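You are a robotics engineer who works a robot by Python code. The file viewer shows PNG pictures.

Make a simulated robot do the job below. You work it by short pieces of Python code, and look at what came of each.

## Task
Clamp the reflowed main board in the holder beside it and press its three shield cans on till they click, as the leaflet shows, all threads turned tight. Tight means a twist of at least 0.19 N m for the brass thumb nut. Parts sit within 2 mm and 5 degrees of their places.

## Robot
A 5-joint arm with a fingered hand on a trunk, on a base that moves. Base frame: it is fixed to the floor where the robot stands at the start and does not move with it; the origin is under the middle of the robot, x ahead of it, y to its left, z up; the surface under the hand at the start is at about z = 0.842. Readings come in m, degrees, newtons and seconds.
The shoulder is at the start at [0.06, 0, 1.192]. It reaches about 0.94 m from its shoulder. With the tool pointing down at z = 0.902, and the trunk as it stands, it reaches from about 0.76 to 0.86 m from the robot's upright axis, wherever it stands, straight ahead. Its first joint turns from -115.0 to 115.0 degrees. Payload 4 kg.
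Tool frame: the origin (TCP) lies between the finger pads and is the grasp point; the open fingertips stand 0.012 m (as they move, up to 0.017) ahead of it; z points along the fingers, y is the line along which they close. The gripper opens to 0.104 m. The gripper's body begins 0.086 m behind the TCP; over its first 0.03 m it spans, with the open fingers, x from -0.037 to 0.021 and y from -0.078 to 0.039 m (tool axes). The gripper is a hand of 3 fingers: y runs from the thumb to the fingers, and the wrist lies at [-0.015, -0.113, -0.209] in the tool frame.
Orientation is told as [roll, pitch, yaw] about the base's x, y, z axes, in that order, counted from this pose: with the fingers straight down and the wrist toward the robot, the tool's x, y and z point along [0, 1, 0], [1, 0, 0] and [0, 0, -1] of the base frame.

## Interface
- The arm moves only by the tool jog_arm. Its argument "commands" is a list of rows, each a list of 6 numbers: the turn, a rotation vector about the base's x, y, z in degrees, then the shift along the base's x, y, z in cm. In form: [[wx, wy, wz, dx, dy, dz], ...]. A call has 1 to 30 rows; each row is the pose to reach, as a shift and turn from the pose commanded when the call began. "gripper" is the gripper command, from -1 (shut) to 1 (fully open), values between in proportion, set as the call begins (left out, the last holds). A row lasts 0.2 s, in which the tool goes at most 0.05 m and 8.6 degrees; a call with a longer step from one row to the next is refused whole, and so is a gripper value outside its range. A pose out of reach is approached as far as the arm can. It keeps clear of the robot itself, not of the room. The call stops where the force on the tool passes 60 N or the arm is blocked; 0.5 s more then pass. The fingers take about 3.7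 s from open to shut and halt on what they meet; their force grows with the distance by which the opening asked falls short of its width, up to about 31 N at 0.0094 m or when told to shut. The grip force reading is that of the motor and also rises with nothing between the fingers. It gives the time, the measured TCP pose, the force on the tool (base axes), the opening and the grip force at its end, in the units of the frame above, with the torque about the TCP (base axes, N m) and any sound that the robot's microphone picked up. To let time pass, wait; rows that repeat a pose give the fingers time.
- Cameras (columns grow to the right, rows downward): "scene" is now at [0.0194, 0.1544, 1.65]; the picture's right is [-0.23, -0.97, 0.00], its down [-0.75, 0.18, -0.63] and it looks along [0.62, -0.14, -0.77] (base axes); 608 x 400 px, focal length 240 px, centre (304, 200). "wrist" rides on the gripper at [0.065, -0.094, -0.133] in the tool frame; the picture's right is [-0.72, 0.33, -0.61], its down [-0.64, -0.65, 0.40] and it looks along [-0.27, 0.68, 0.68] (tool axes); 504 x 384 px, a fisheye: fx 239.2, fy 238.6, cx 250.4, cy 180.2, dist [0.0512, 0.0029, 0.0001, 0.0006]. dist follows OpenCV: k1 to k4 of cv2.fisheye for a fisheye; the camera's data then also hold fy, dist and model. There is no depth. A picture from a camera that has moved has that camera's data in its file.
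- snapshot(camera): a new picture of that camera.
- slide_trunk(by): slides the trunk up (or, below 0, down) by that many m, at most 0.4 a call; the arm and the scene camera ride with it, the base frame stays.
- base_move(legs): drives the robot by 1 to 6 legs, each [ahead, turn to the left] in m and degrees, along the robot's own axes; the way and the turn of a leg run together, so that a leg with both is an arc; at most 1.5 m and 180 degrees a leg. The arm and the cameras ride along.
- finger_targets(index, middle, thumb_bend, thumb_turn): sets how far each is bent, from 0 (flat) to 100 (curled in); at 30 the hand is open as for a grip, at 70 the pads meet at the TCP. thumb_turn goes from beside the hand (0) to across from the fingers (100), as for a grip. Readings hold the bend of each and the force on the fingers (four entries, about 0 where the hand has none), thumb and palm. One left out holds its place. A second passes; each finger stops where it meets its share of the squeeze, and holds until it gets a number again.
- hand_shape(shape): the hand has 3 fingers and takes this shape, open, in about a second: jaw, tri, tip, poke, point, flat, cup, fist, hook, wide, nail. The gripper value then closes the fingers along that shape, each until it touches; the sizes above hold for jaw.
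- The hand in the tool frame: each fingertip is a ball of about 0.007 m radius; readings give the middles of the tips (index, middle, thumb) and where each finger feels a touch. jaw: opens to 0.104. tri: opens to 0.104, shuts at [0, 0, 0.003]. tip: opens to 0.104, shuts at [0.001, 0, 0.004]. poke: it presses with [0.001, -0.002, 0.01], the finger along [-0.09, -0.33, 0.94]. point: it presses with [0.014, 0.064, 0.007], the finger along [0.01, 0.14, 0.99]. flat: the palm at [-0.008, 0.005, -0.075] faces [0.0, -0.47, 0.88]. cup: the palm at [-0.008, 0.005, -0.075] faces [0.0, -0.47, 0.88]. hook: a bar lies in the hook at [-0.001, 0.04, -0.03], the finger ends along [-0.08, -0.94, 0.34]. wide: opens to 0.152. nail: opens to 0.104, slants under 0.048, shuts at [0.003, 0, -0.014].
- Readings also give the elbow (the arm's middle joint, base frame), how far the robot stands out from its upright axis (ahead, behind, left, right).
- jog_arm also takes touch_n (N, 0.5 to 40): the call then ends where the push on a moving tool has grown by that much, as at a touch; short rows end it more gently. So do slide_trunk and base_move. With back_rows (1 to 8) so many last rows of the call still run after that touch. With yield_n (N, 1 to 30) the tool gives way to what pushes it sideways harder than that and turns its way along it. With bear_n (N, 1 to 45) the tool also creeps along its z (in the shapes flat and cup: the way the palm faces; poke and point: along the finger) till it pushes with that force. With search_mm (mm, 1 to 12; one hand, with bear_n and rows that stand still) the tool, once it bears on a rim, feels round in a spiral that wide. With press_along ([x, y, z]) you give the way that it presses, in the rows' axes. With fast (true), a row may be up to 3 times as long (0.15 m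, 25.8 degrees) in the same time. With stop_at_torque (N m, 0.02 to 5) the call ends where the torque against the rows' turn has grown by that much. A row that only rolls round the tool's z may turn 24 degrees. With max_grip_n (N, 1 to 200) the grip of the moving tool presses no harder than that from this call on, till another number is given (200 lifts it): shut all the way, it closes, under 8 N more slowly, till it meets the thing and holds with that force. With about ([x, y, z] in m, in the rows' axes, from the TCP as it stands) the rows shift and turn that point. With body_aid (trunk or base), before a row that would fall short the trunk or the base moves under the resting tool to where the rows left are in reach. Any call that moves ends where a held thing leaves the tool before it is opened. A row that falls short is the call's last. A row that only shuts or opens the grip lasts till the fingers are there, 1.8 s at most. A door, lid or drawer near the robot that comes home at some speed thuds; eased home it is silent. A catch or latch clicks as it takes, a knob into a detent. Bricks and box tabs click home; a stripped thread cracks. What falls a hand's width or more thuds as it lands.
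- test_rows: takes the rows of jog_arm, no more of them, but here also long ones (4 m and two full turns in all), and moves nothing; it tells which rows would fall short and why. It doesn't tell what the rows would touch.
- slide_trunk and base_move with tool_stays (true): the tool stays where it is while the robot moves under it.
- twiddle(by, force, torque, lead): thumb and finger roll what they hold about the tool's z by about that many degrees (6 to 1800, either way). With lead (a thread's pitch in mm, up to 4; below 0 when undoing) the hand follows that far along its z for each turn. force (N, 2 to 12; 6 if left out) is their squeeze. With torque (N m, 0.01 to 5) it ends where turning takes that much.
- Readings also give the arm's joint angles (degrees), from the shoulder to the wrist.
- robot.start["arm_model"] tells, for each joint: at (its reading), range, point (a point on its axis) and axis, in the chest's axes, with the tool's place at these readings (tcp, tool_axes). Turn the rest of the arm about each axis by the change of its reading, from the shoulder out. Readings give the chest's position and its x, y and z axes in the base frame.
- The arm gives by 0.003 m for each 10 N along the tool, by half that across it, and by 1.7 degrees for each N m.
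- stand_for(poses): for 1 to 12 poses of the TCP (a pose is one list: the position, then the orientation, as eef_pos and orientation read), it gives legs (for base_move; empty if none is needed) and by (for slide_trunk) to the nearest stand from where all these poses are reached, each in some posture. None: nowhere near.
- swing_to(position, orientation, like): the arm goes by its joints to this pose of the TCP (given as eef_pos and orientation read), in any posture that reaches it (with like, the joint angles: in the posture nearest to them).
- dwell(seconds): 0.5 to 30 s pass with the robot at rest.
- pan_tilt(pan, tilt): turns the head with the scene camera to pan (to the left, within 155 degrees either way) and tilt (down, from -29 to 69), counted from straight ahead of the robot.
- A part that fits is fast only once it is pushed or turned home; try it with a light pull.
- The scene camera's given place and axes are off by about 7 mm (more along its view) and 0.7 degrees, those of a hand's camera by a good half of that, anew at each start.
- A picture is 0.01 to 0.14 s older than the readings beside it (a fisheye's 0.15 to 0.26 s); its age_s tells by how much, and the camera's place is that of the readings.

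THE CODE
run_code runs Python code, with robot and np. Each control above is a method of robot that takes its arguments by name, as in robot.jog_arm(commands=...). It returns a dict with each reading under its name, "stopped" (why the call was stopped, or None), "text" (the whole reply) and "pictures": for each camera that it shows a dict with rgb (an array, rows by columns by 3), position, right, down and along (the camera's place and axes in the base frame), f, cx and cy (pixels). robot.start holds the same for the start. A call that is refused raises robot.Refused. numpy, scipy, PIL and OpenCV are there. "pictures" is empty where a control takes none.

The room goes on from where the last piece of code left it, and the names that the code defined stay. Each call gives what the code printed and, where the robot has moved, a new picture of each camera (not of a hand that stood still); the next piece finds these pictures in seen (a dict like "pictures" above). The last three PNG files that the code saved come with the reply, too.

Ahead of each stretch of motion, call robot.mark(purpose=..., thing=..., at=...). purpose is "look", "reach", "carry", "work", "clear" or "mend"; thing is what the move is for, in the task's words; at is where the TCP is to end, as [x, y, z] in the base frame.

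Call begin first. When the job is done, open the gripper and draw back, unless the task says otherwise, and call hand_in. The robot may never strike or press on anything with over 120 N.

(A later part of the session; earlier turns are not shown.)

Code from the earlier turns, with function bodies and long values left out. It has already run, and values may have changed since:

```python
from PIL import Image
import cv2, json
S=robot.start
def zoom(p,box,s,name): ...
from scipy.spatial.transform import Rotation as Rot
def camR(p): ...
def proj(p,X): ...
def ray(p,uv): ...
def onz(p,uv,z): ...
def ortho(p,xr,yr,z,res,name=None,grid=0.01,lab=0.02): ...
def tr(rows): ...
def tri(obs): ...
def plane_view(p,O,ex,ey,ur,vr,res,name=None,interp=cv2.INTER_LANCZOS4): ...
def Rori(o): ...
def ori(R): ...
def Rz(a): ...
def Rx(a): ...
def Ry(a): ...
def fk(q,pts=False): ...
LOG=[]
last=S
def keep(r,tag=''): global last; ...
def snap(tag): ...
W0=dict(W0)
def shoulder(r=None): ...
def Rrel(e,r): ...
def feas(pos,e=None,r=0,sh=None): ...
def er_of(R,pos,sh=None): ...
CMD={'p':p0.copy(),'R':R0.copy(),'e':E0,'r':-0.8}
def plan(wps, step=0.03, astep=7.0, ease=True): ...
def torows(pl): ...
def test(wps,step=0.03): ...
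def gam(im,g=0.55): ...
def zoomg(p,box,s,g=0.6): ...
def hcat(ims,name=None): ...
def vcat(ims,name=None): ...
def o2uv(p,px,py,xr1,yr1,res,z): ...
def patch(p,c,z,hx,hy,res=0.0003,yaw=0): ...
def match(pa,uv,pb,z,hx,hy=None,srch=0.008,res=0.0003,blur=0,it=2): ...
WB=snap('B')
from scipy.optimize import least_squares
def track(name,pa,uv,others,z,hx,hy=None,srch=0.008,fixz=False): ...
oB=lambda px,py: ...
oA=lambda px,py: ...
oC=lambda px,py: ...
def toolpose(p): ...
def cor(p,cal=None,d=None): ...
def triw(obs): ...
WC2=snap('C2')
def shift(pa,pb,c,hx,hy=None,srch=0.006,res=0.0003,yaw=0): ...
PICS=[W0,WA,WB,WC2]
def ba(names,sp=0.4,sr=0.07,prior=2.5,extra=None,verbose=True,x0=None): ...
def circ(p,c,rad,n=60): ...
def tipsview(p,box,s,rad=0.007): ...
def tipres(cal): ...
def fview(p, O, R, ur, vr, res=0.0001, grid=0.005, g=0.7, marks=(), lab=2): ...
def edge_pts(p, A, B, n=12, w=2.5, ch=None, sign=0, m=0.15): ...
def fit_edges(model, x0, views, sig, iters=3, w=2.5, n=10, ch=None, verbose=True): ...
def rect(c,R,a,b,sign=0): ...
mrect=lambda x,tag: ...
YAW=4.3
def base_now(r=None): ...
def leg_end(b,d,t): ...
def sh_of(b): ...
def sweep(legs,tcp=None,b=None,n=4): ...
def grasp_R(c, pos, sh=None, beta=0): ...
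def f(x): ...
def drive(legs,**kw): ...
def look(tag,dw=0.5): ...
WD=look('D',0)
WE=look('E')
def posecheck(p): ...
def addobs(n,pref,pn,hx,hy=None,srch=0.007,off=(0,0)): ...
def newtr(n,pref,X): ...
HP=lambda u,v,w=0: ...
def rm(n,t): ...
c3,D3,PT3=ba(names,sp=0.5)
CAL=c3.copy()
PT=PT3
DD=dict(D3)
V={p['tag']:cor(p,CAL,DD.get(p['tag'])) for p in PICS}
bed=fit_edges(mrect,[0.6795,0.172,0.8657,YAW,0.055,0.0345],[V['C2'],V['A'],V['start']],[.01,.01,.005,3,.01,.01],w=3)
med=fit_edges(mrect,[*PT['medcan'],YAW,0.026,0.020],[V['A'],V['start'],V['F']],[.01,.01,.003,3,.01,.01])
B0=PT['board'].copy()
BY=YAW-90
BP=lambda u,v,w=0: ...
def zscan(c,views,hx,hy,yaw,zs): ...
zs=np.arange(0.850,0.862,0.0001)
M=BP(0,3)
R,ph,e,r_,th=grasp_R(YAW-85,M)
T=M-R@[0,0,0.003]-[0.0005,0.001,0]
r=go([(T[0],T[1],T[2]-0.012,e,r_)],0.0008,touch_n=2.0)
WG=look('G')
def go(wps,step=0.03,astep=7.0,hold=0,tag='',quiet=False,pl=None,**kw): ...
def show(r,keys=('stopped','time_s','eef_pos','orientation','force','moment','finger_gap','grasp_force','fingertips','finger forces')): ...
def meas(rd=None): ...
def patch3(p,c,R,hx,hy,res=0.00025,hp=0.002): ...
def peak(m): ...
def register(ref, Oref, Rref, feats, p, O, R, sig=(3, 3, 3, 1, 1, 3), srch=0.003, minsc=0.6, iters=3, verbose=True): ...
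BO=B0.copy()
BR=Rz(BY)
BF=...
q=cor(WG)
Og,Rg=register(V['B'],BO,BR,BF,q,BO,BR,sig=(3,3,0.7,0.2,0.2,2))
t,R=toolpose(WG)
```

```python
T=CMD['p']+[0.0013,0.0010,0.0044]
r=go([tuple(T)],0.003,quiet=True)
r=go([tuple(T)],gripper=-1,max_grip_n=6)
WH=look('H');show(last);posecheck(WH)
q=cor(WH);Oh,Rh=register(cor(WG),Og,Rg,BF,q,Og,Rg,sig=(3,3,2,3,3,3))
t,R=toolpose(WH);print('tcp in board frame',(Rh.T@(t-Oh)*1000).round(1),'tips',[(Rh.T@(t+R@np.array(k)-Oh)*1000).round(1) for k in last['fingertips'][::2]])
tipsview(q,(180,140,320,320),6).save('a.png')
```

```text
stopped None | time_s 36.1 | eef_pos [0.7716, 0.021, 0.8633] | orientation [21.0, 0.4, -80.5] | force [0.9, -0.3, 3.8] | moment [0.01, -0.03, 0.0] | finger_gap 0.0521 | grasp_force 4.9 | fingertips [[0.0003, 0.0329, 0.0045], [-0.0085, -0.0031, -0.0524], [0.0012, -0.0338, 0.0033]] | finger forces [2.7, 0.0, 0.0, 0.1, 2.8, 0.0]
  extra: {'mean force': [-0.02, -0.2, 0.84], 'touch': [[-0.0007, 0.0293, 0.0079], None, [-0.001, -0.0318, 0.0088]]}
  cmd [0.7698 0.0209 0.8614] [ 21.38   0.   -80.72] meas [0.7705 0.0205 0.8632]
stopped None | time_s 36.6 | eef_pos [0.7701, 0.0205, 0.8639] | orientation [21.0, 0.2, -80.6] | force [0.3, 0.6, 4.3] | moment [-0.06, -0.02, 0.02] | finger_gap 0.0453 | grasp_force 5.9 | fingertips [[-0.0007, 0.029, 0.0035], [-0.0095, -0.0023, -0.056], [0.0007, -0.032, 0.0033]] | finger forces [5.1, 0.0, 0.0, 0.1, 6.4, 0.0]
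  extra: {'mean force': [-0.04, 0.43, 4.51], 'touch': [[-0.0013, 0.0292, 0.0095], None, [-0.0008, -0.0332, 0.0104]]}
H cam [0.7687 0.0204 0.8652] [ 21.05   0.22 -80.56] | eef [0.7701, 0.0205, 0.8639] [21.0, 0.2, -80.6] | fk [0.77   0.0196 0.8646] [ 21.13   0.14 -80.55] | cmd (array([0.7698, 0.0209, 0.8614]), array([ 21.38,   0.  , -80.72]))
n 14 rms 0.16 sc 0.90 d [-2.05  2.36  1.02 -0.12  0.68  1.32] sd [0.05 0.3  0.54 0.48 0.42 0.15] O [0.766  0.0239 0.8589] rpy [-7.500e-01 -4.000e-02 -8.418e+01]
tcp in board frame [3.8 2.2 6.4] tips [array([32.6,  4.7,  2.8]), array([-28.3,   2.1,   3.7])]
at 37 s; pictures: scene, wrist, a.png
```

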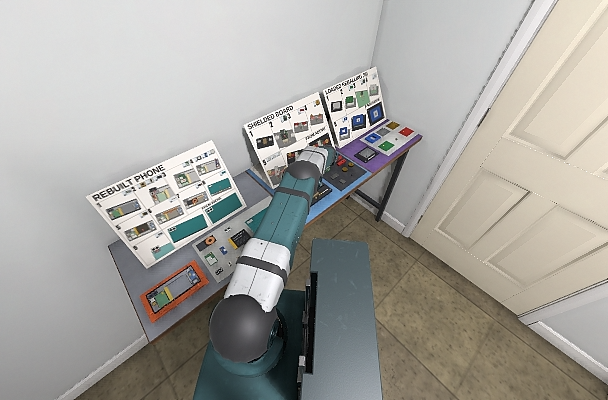

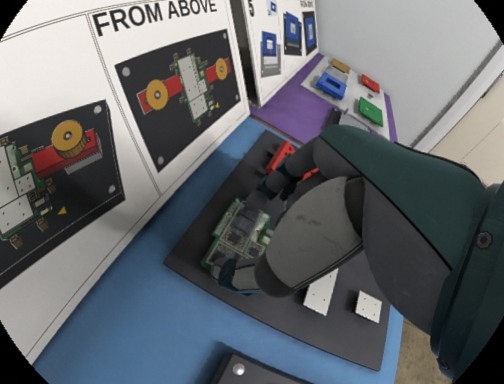

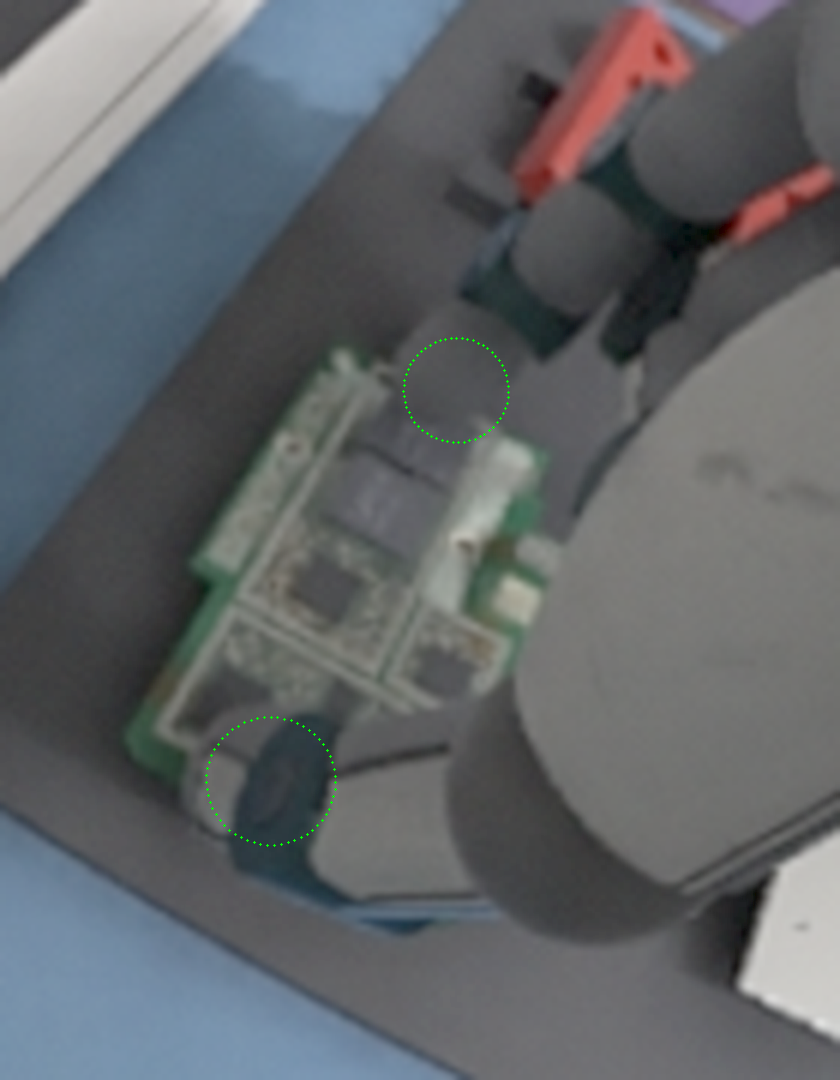

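```python
robot.mark(purpose='mend',thing='main board',at=[0.769,0.023,0.857])
T=CMD['p']+[0,0.001,0.008]
r=go([tuple(T)],0.008,hold=4,gripper=0.6)
WI=look('I');show(last);posecheck(WI)
q=cor(WI);Oi,Ri=register(cor(WG),Og,Rg,BF,q,Oh,Rh,sig=(3,3,2,3,3,3))
Oi,Ri=register(V['B'],BO,BR,BF,q,[Oi[0],Oi[1],0.857],Rz(Rot.from_matrix(Ri).as_euler('xyz',degrees=True)[2]),sig=(3,3,0.5,0.3,0.3,3))
t,R=toolpose(WI);print('tcp in board frame',(Ri.T@(t-Oi)*1000).round(1),'tips',[(Ri.T@(t+R@np.array(k)-Oi)*1000).round(1) for k in last['fingertips'][::2]])
for p in (WG,WH,WI): print(shift(V['F'],cor(p),med[:3],0.016),shift(V['F'],cor(p),PT['matFL'],0.008))
```

```text
stopped None | time_s 38.0 | eef_pos [0.77, 0.0209, 0.8688] | orientation [21.0, 0.2, -80.6] | force [0.2, 0.3, 0.0] | moment [0.0, -0.01, -0.01] | finger_gap 0.0845 | grasp_force 0.1 | fingertips [[0.0009, 0.0493, 0.004], [-0.0085, -0.0037, -0.0464], [0.0005, -0.0501, 0.0033]] | finger forces [0.0, 0.0, 0.1, 0.0, 0.0, 0.0]
  extra: {'mean force': [-0.23, 0.08, -0.15]}
  cmd [0.7698 0.0219 0.8694] [ 21.38   0.   -80.66] meas [0.7695 0.0208 0.8691]
stopped None | time_s 38.5 | eef_pos [0.77, 0.0209, 0.8689] | orientation [21.0, 0.2, -80.6] | force [-0.5, 0.7, -0.1] | moment [0.02, -0.02, 0.02] | finger_gap 0.0845 | grasp_force 0.1 | fingertips [[0.0009, 0.0493, 0.004], [-0.0085, -0.0037, -0.0464], [0.0005, -0.0501, 0.0033]] | finger forces [0.0, 0.0, 0.0, 0.0, 0.0, 0.1]
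  extra: {'mean force': [0.03, -0.19, -0.14]}
I cam [0.7687 0.0216 0.8704] [ 21.13   0.27 -80.47] | eef [0.77, 0.0209, 0.8689] [21.0, 0.2, -80.6] | fk [0.7692 0.0207 0.8694] [ 21.07   0.26 -80.56] | cmd (array([0.7698, 0.0219, 0.8694]), array([ 21.38,   0.  , -80.66]))
n 15 rms 0.09 sc 0.93 d [ 0.58 -0.71 -0.9   0.04 -0.36  0.54] sd [0.03 0.24 0.44 0.35 0.36 0.1 ] O [0.7666 0.0232 0.8579] rpy [-3.900e-01 -3.000e-02 -8.365e+01]
n 15 rms 0.20 sc 0.87 d [ 0.01 -0.18  0.61 -0.14  0.22  0.02] sd [0.04 0.25 0.44 0.27 0.32 0.12] O [0.7666 0.023  0.8576] rpy [ -0.23  -0.11 -83.63]
tcp in board frame [ 1.6  1.9 12.8] tips [array([50.7,  6.9,  9.1]), array([-48.5,   0.8,  10.2])]
(array([ 1.31411701e-05, -3.91586825e-05,  0.00000000e+00]), 0.9908998012542725) (array([0.00079879, 0.00075661, 0.        ]), 0.9900552034378052)
(array([-0.0018366, -0.0015182,  0.       ]), 0.9903188347816467) (array([-4.51035708e-05, -4.04538086e-04,  0.00000000e+00]), 0.9883286356925964)
(array([-0.00128815, -0.00098954,  0.        ]), 0.9913362860679626) (array([ 1.83785534e-04, -8.95851731e-05,  0.00000000e+00]), 0.9767539501190186)
at 39 s; pictures: scene, wrist
```

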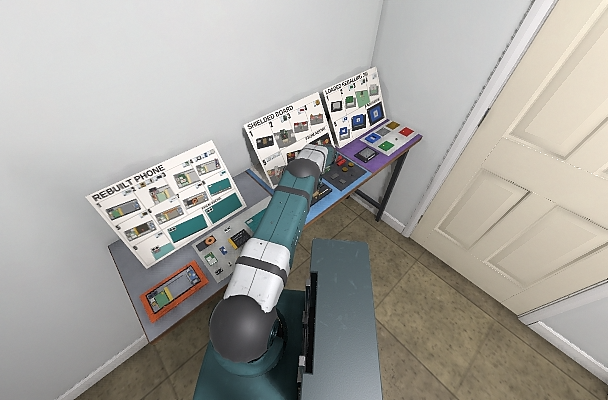

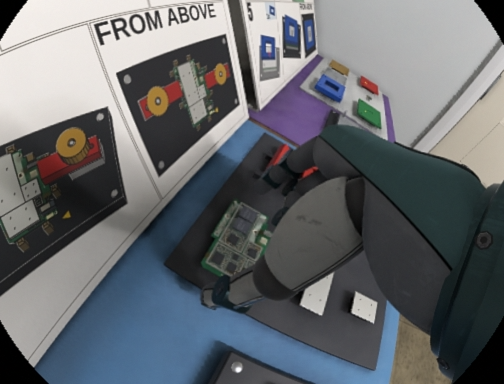

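```python
gv=lambda mm:float(np.clip(mm/52-1,-1,1))
T=np.array([0.7694,0.0230,0.8573]);e=CMD['e']+0.6;r_=CMD['r']-0.4
print(ori(feas(T,e,r_)))
r=go([(T[0],T[1],0.860,e,r_),(*T,e,r_)],0.005)
r=go([tuple(T)],gripper=gv(59),max_grip_n=6)
WH=look('H2',1.0);show(last);posecheck(WH)
q=cor(WH);Oh,Rh=register(cor(WG),Og,Rg,BF,q,Oi,Ri,sig=(3,3,2,3,3,3))
t,R=toolpose(WH);print('tcp in board frame',(Rh.T@(t-Oh)*1000).round(1),'tips',[(Rh.T@(t+R@np.array(k)-Oh)*1000).round(1) for k in last['fingertips'][::2]])
tipsview(q,(180,140,320,320),6).save('a.png')
```

```text
[ 21.39451272  -0.65692538 -80.33336099]
stopped None | time_s 39.6 | eef_pos [0.7703, 0.0227, 0.8581] | orientation [21.3, -0.4, -80.4] | force [-0.7, -0.7, -0.6] | moment [-0.01, -0.03, 0.01] | finger_gap 0.0845 | grasp_force 0.0 | fingertips [[0.0009, 0.0493, 0.004], [-0.0085, -0.0037, -0.0464], [0.0005, -0.0501, 0.0033]] | finger forces [0.0, 0.0, 0.1, 0.0, 0.0, 0.1]
  cmd [0.7694 0.023  0.8573] [ 21.39  -0.66 -80.33] meas [0.7689 0.0223 0.8572]
stopped None | time_s 40.7 | eef_pos [0.7695, 0.0222, 0.8573] | orientation [21.3, -0.5, -80.4] | force [-1.9, 1.8, 2.1] | moment [-0.07, 0.0, 0.0] | finger_gap 0.0626 | grasp_force 6.1 | fingertips [[0.0012, 0.0362, 0.0044], [-0.0089, -0.0028, -0.0529], [-0.0001, -0.0401, 0.003]] | finger forces [4.7, 0.0, 0.1, 0.1, 5.5, 0.0]
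  extra: {'mean force': [-0.42, 0.61, 1.3], 'touch': [[-0.0011, 0.0335, 0.007], None, [-0.0034, -0.039, 0.0078]]}
  cmd [0.7694 0.023  0.8573] [ 21.39  -0.66 -80.33] meas [0.7686 0.0223 0.8576]
stopped None | time_s 41.7 | eef_pos [0.7695, 0.0222, 0.8574] | orientation [21.3, -0.5, -80.3] | force [-0.3, 2.5, 2.0] | moment [-0.02, 0.0, 0.02] | finger_gap 0.0624 | grasp_force 6.6 | fingertips [[0.0012, 0.0362, 0.0044], [-0.0091, -0.0033, -0.0593], [-0.0001, -0.0401, 0.003]] | finger forces [5.0, 0.1, 0.1, 0.1, 5.7, 0.0]
  extra: {'mean force': [-0.92, 2.08, 1.9], 'touch': [[-0.0014, 0.0342, 0.0066], None, [-0.0035, -0.0384, 0.0076]]}
H2 cam [0.7681 0.0236 0.858 ] [ 21.25  -0.46 -80.26] | eef [0.7695, 0.0222, 0.8574] [21.3, -0.5, -80.3] | fk [0.768  0.0224 0.8578] [ 21.26  -0.45 -80.41] | cmd (array([0.7694, 0.023 , 0.8573]), array([ 21.39,  -0.66, -80.33]))
n 15 rms 0.18 sc 0.93 d [-0.17  3.32  0.04 -0.12  0.62  1.47] sd [0.04 0.26 0.44 0.38 0.35 0.11] O [0.7665 0.0263 0.8577] rpy [ -0.87  -0.15 -82.15]
tcp in board frame [2.9 1.2 0.3] tips [array([39.1,  5.2, -3.1]), array([-37.1,   0.9,  -2.7])]
at 42 s; pictures: scene, wrist, a.png
```

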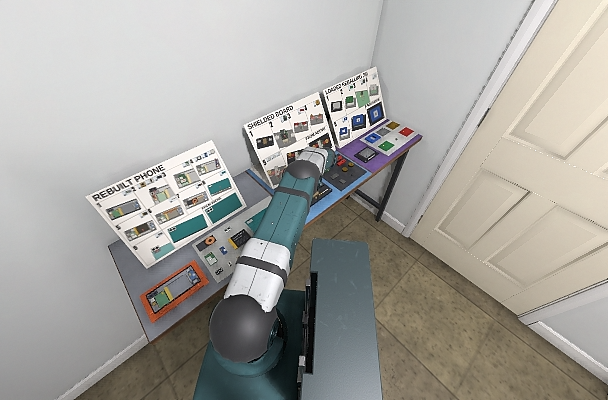

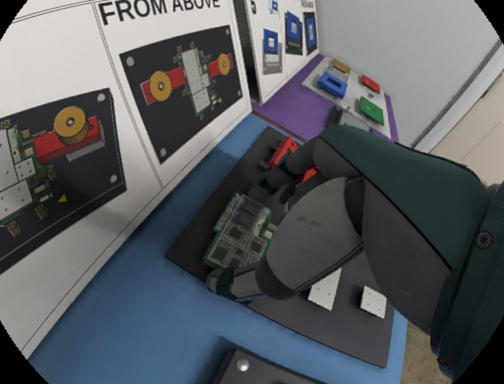

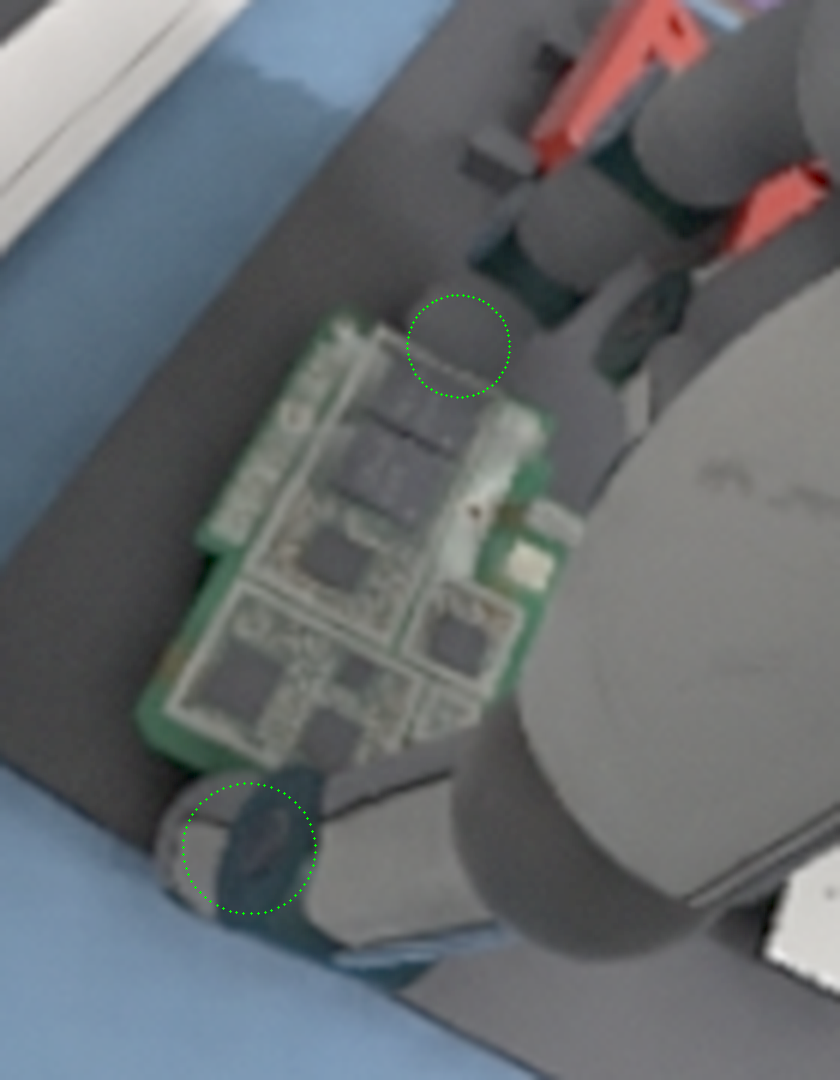

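```python
robot.mark(purpose='carry',thing='main board',at=[0.680,0.174,0.872])
r=go([(T[0],T[1],0.869)],0.004,quiet=True)
r=go([(T[0],T[1],0.895)],0.009)
WJ=look('J');show(last);posecheck(WJ)
def inhand(p,O,R):
    t,Rt=toolpose(p);return Rt.T@(O-t),Rt.T@R
def fromhand(p,h):
    t,Rt=toolpose(p) if isinstance(p,dict) else p;return t+Rt@h[0],Rt@h[1]
hB=inhand(WH,Oh,Rh)
q=cor(WJ);Oj,Rj=register(cor(WG),Og,Rg,BF,q,*fromhand(WJ,hB),sig=(3,3,3,5,5,5))
t,R=toolpose(WJ);print('tcp in board frame',(Rj.T@(t-Oj)*1000).round(1),'tips',[(Rj.T@(t+R@np.array(k)-Oj)*1000).round(1) for k in last['fingertips'][::2]])
tipsview(q,(180,140,320,320),6).save('a.png')
```

```text
stopped None | time_s 43.6 | eef_pos [0.7697, 0.0226, 0.8943] | orientation [21.2, -0.4, -80.3] | force [0.2, -0.5, 0.3] | moment [0.01, 0.02, -0.01] | finger_gap 0.0572 | grasp_force 0.1 | fingertips [[-0.0003, 0.0361, 0.0042], [-0.0083, -0.0035, -0.0476], [0.0003, -0.0372, 0.0026]] | finger forces [0.0, 0.0, 0.1, 0.0, 0.0, 0.0]
  cmd [0.7694 0.023  0.895 ] [ 21.39  -0.66 -80.33] meas [0.7687 0.0223 0.8946]
stopped None | time_s 44.1 | eef_pos [0.7698, 0.0227, 0.8941] | orientation [21.2, -0.4, -80.3] | force [-0.4, 0.3, 0.2] | moment [0.05, -0.01, 0.0] | finger_gap 0.0572 | grasp_force 0.0 | fingertips [[-0.0003, 0.0361, 0.0042], [-0.0083, -0.0035, -0.0476], [0.0003, -0.0372, 0.0026]] | finger forces [0.0, 0.0, 0.1, 0.0, 0.1, 0.0]
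  extra: {'mean force': [-0.01, 0.17, 0.06]}
J cam [0.767 0.024 0.895] [ 21.33  -0.33 -80.42] | eef [0.7698, 0.0227, 0.8941] [21.2, -0.4, -80.3] | fk [0.768  0.0224 0.8938] [ 21.21  -0.34 -80.41] | cmd (array([0.7694, 0.023 , 0.895 ]), array([ 21.39,  -0.66, -80.33]))
too few 0
tcp in board frame [2.9 1.2 0.3] tips [array([39. ,  3.7, -3.5]), array([-34.3,   1.3,  -2.2])]
at 44 s; pictures: scene, wrist, a.png
```

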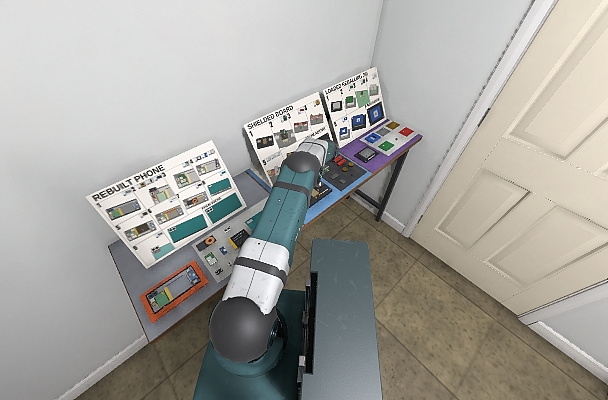

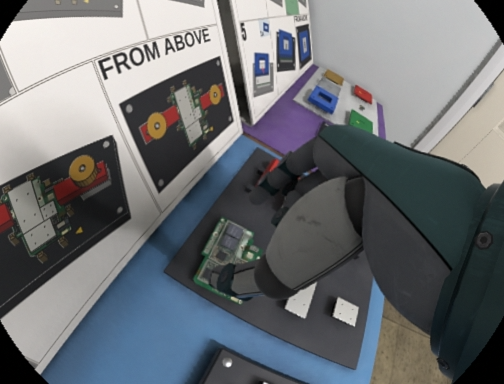

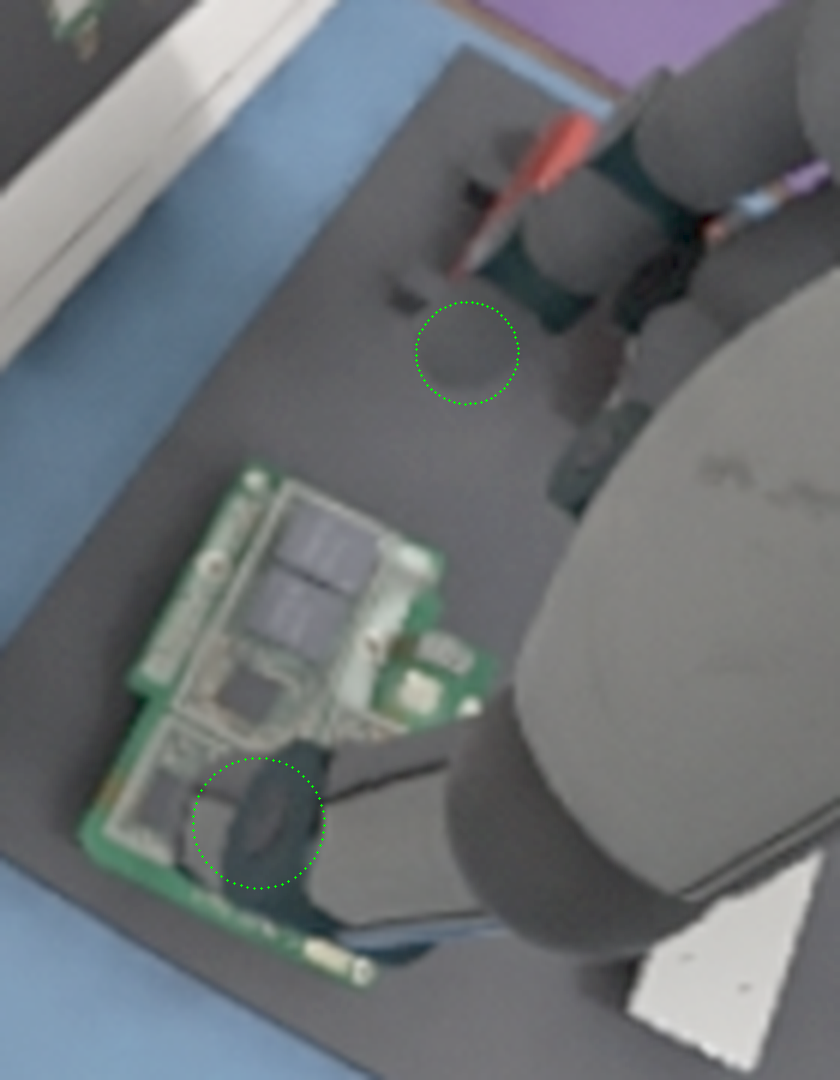

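```python
for tg,l in LOG[-5:]: print(l['text'].split('joint angles')[0].replace('\n',' | '),'\n   ...',l['text'].split('head pan')[1].replace('\n',' | '),'\n')
q=cor(WJ);Oj,Rj=register(cor(WG),Og,Rg,BF,q,Oh,Rh,sig=(3,3,3,5,5,5),srch=0.005)
hcat([tipsview(cor(p),(190,255,270,325),9) for p in (WD,WE)],'a.png')
hcat([tipsview(cor(p),(235,140,315,215),9) for p in (WD,W0)],'b.png')
zoomg(seen['scene'],(290,120,370,200),10,0.7).save('c.png')
```

```text
time_s: 40.7 | eef_pos: [0.7695, 0.0222, 0.8573] | orientation: [21.3, -0.5, -80.4] | force: [-1.9, 1.8, 2.1] | mean force: [-0.42, 0.61, 1.3] | moment: [-0.07, 0.0, 0.0] | finger_gap: 0.0626 | grasp_force: 6.1 | shape: tip | bend: [47.0, 97.0, 44.0, 100.0] | finger forces: [4.7, 0.0, 0.1, 0.1, 5.5, 0.0] | fingertips: [[0.0012, 0.0362, 0.0044], [-0.0089, -0.0028, -0.0529], [-0.0001, -0.0401, 0.003]] | touch: [[-0.0011, 0.0335, 0.007], -, [-0.0034, -0.039, 0.0078]] |  
   ... , tilt: [-85.0, 50.0] 

time_s: 41.7 | eef_pos: [0.7695, 0.0222, 0.8574] | orientation: [21.3, -0.5, -80.3] | force: [-0.3, 2.5, 2.0] | mean force: [-0.92, 2.08, 1.9] | moment: [-0.02, 0.0, 0.02] | finger_gap: 0.0624 | grasp_force: 6.6 | shape: tip | bend: [47.0, 100.0, 44.0, 100.0] | finger forces: [5.0, 0.1, 0.1, 0.1, 5.7, 0.0] | fingertips: [[0.0012, 0.0362, 0.0044], [-0.0091, -0.0033, -0.0593], [-0.0001, -0.0401, 0.003]] | touch: [[-0.0014, 0.0342, 0.0066], -, [-0.0035, -0.0384, 0.0076]] |  
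   ... , tilt: [-85.0, 50.0] 

time_s: 42.6 | eef_pos: [0.7703, 0.0209, 0.8687] | orientation: [21.2, -0.4, -80.3] | force: [0.6, 0.1, -0.1] | moment: [0.0, 0.01, 0.02] | finger_gap: 0.057 | grasp_force: 0.2 | shape: tip | bend: [47.0, 93.0, 48.0, 100.0] | finger forces: [0.0, 0.0, 0.2, 0.0, 0.0, 0.1] | fingertips: [[-0.0003, 0.0361, 0.0042], [-0.0089, -0.0039, -0.0482], [0.0003, -0.0372, 0.0026]] |  
   ... , tilt: [-85.0, 50.0] | stopped in row 3: the held thing left the tool; the commanded pose is now the measured one 

time_s: 43.6 | eef_pos: [0.7697, 0.0226, 0.8943] | orientation: [21.2, -0.4, -80.3] | force: [0.2, -0.5, 0.3] | moment: [0.01, 0.02, -0.01] | finger_gap: 0.0572 | grasp_force: 0.1 | shape: tip | bend: [47.0, 93.0, 48.0, 100.0] | finger forces: [0.0, 0.0, 0.1, 0.0, 0.0, 0.0] | fingertips: [[-0.0003, 0.0361, 0.0042], [-0.0083, -0.0035, -0.0476], [0.0003, -0.0372, 0.0026]] |  
   ... , tilt: [-85.0, 50.0] 

time_s: 44.1 | eef_pos: [0.7698, 0.0227, 0.8941] | orientation: [21.2, -0.4, -80.3] | force: [-0.4, 0.3, 0.2] | mean force: [-0.01, 0.17, 0.06] | moment: [0.05, -0.01, 0.0] | finger_gap: 0.0572 | grasp_force: 0.0 | shape: tip | bend: [47.0, 93.0, 48.0, 100.0] | finger forces: [0.0, 0.0, 0.1, 0.0, 0.1, 0.0] | fingertips: [[-0.0003, 0.0361, 0.0042], [-0.0083, -0.0035, -0.0476], [0.0003, -0.0372, 0.0026]] |  
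   ... , tilt: [-85.0, 50.0] 

n 11 rms 0.19 sc 0.90 d [-0.9   4.58  1.27  1.01 -0.15  1.58] sd [0.07 0.39 0.84 0.67 0.74 0.14] O [0.7656 0.0309 0.8589] rpy [ -0.57   0.83 -80.57]
at 44 s; pictures: a.png, b.png, c.png
```

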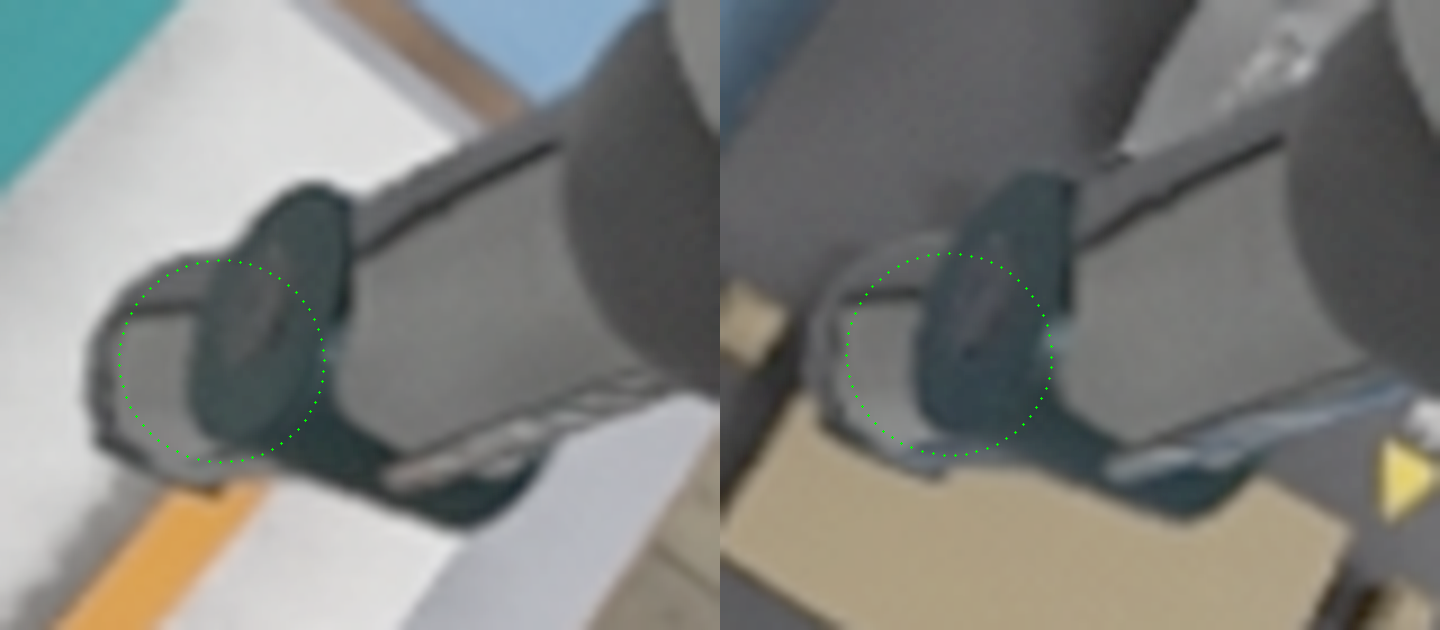

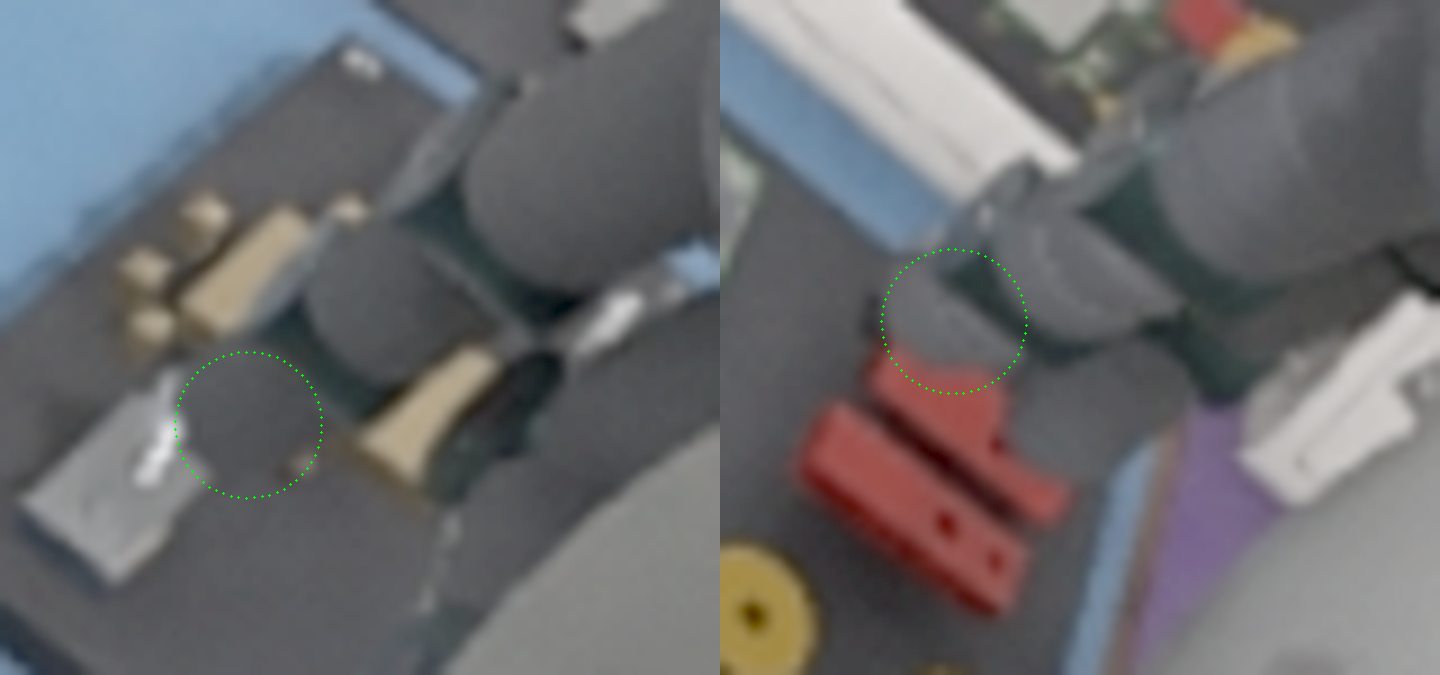

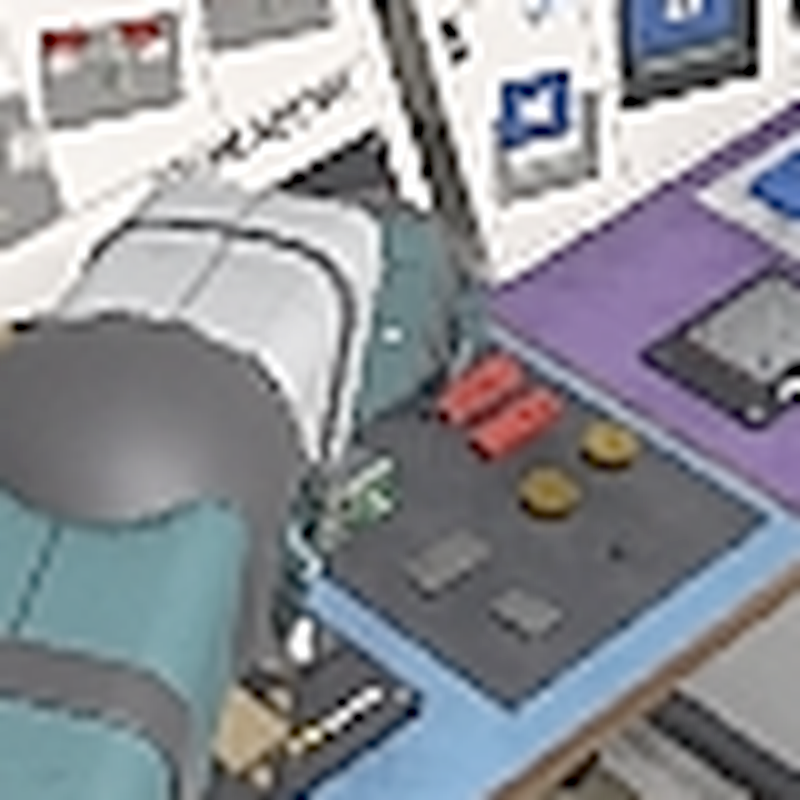

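```python
def toolview(p,x0,name=None,res=0.00015):
    t,R=toolpose(p);q=cor(p)
    Rr=np.stack([-R[:,2],R[:,1],R[:,0]],1)
    return fview(q,t+R[:,0]*x0,Rr,(-0.02,0.08),(-0.07,0.08),res,grid=0.005,g=0.5)
vcat([toolview(WH,0.0,res=0.00018),toolview(WB,0.0,res=0.00018)],'a.png')
vcat([toolview(WE,0.0,res=0.00018),toolview(WC2,0.0,res=0.00018)],'b.png')
hcat([zoomg(p,(235,130,325,220),7,0.45) for p in (WE,WC2)],'c.png')
```

```text
at 44 s; pictures: a.png, b.png, c.png
```

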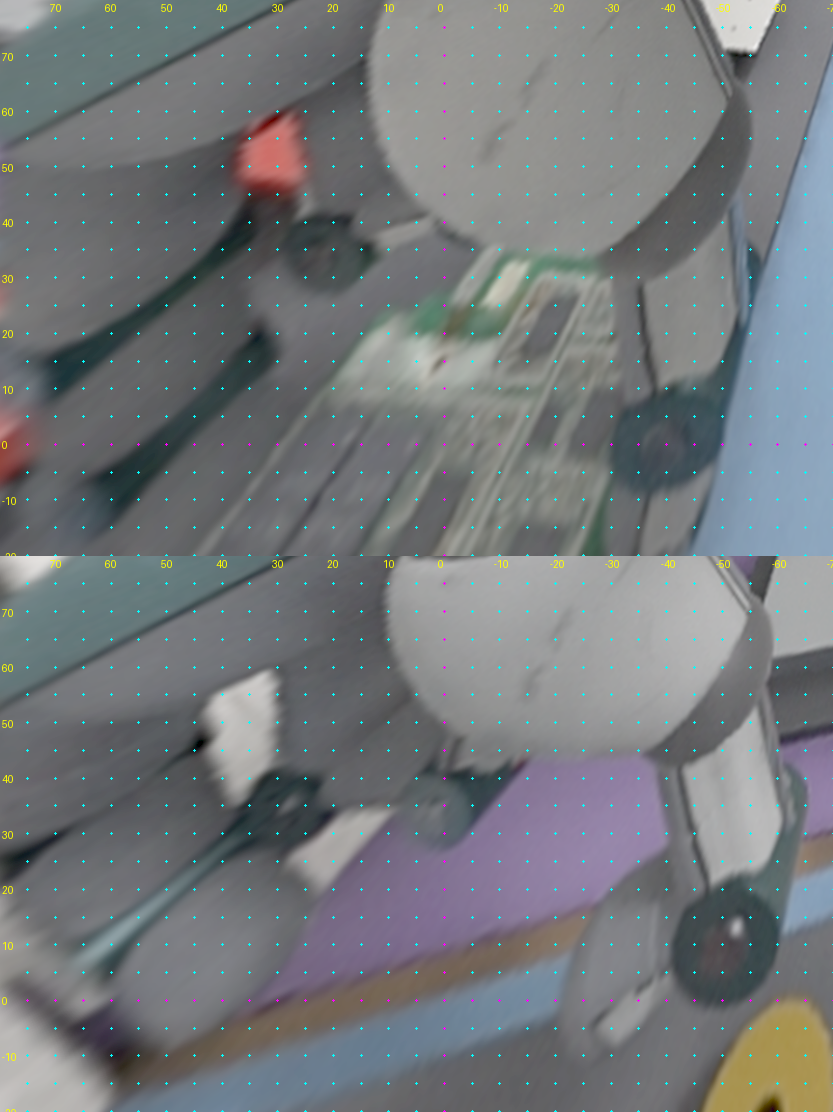

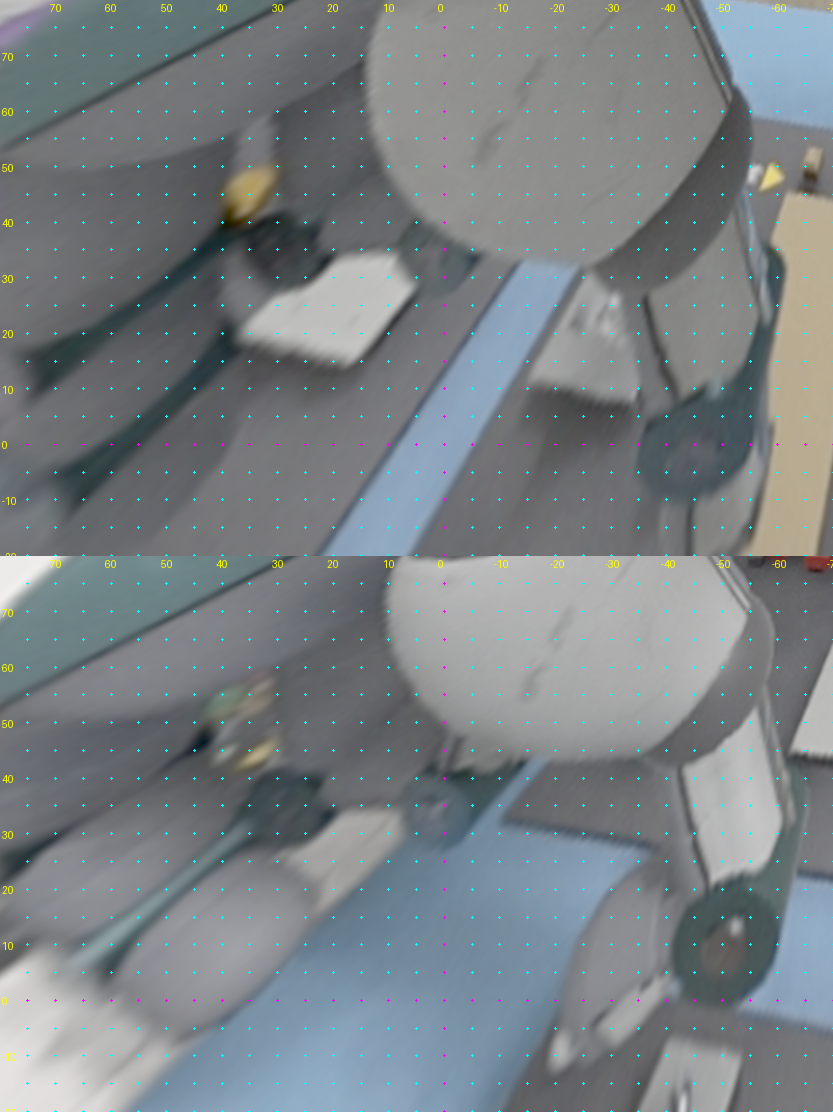

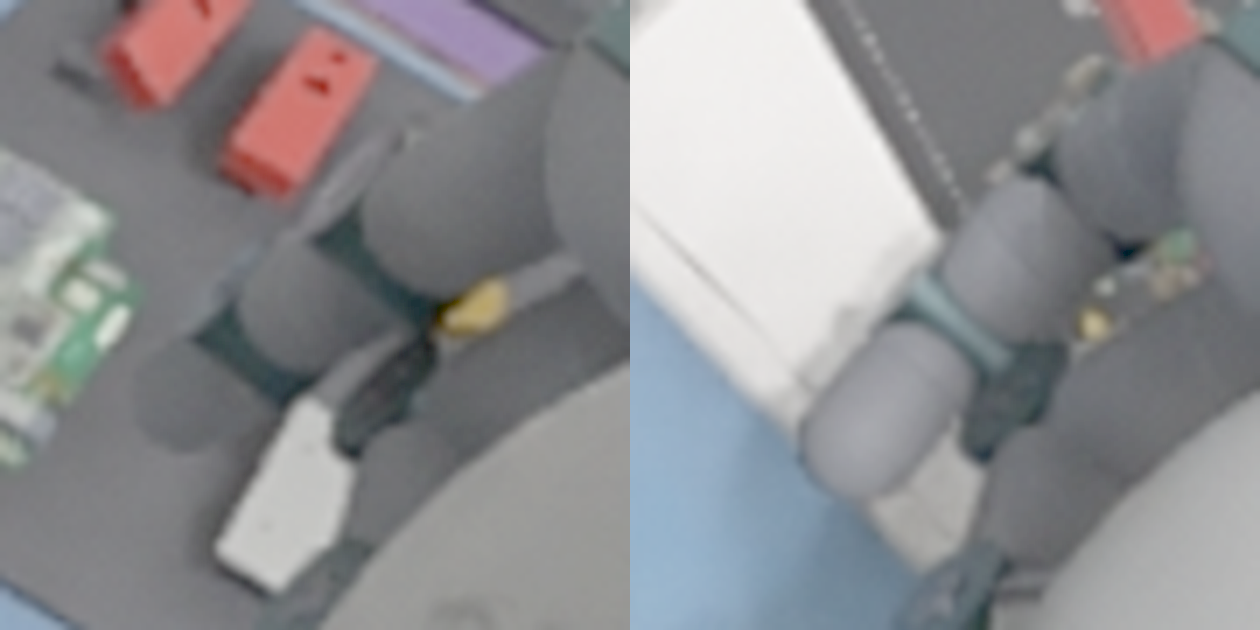

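```python
PB={p['tag']:p for p in PICS}
def enh(p,box,s):
    a=p['rgb'][box[1]:box[3],box[0]:box[2]].astype(np.float32);a=np.log(a+12);lo,hi=np.percentile(a,[1,97])
    im=Image.fromarray(np.clip((a-lo)/(hi-lo)*255,0,255).astype(np.uint8));return im.resize((im.width*s,im.height*s),Image.LANCZOS)
vcat([hcat([enh(PB[t],(195,255,255,315),6) for t in('G','H2','J','H')]),hcat([enh(PB[t],(230,160,290,220),6) for t in('G','H2','J','H')])],'a.png')
def imshift(pa,pb,box,s=14):
    f=lambda p:cv2.resize(np.log(p['rgb'].astype(np.float32)+12),None,fx=4,fy=4,interpolation=cv2.INTER_CUBIC)
    A=f(pa)[box[1]*4:box[3]*4,box[0]*4:box[2]*4];B=f(pb)[(box[1]-s)*4:(box[3]+s)*4,(box[0]-s)*4:(box[2]+s)*4]
    i,j,sc=peak(cv2.matchTemplate(B,A,cv2.TM_CCOEFF_NORMED));return round(j/4-s,2),round(i/4-s,2),round(sc,2)
for t in('G','I','J','H'): print(t,PB[t]['rd']['finger_gap'],'thumb nail',imshift(PB['H2'],PB[t],(208,274,220,290)),'disc',imshift(PB['H2'],PB[t],(216,270,236,292)),'dip',imshift(PB['H2'],PB[t],(260,178,278,195)))
hcat([enh(PB['J'],(180,235,260,315),8),enh(PB['E'],(190,150,270,230),8)],'b.png')
```

```text
G 0.0834 thumb nail (np.float64(-5.33), np.float64(11.12), 0.84) disc (np.float64(-4.1), np.float64(6.13), 0.91) dip (np.float64(2.85), np.float64(-5.44), 0.91)
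I 0.0845 thumb nail (np.float64(-4.64), np.float64(12.25), 0.81) disc (np.float64(-3.56), np.float64(6.94), 0.9) dip (np.float64(2.87), np.float64(-5.05), 0.87)
J 0.0572 thumb nail (np.float64(1.4), np.float64(-4.22), 0.91) disc (np.float64(0.98), np.float64(-3.39), 0.94) dip (np.float64(0.96), np.float64(1.17), 0.88)
H 0.0453 thumb nail (np.float64(3.48), np.float64(-11.58), 0.9) disc (np.float64(1.79), np.float64(-7.56), 0.93) dip (np.float64(-0.99), np.float64(4.6), 0.91)
at 44 s; pictures: a.png, b.png
```

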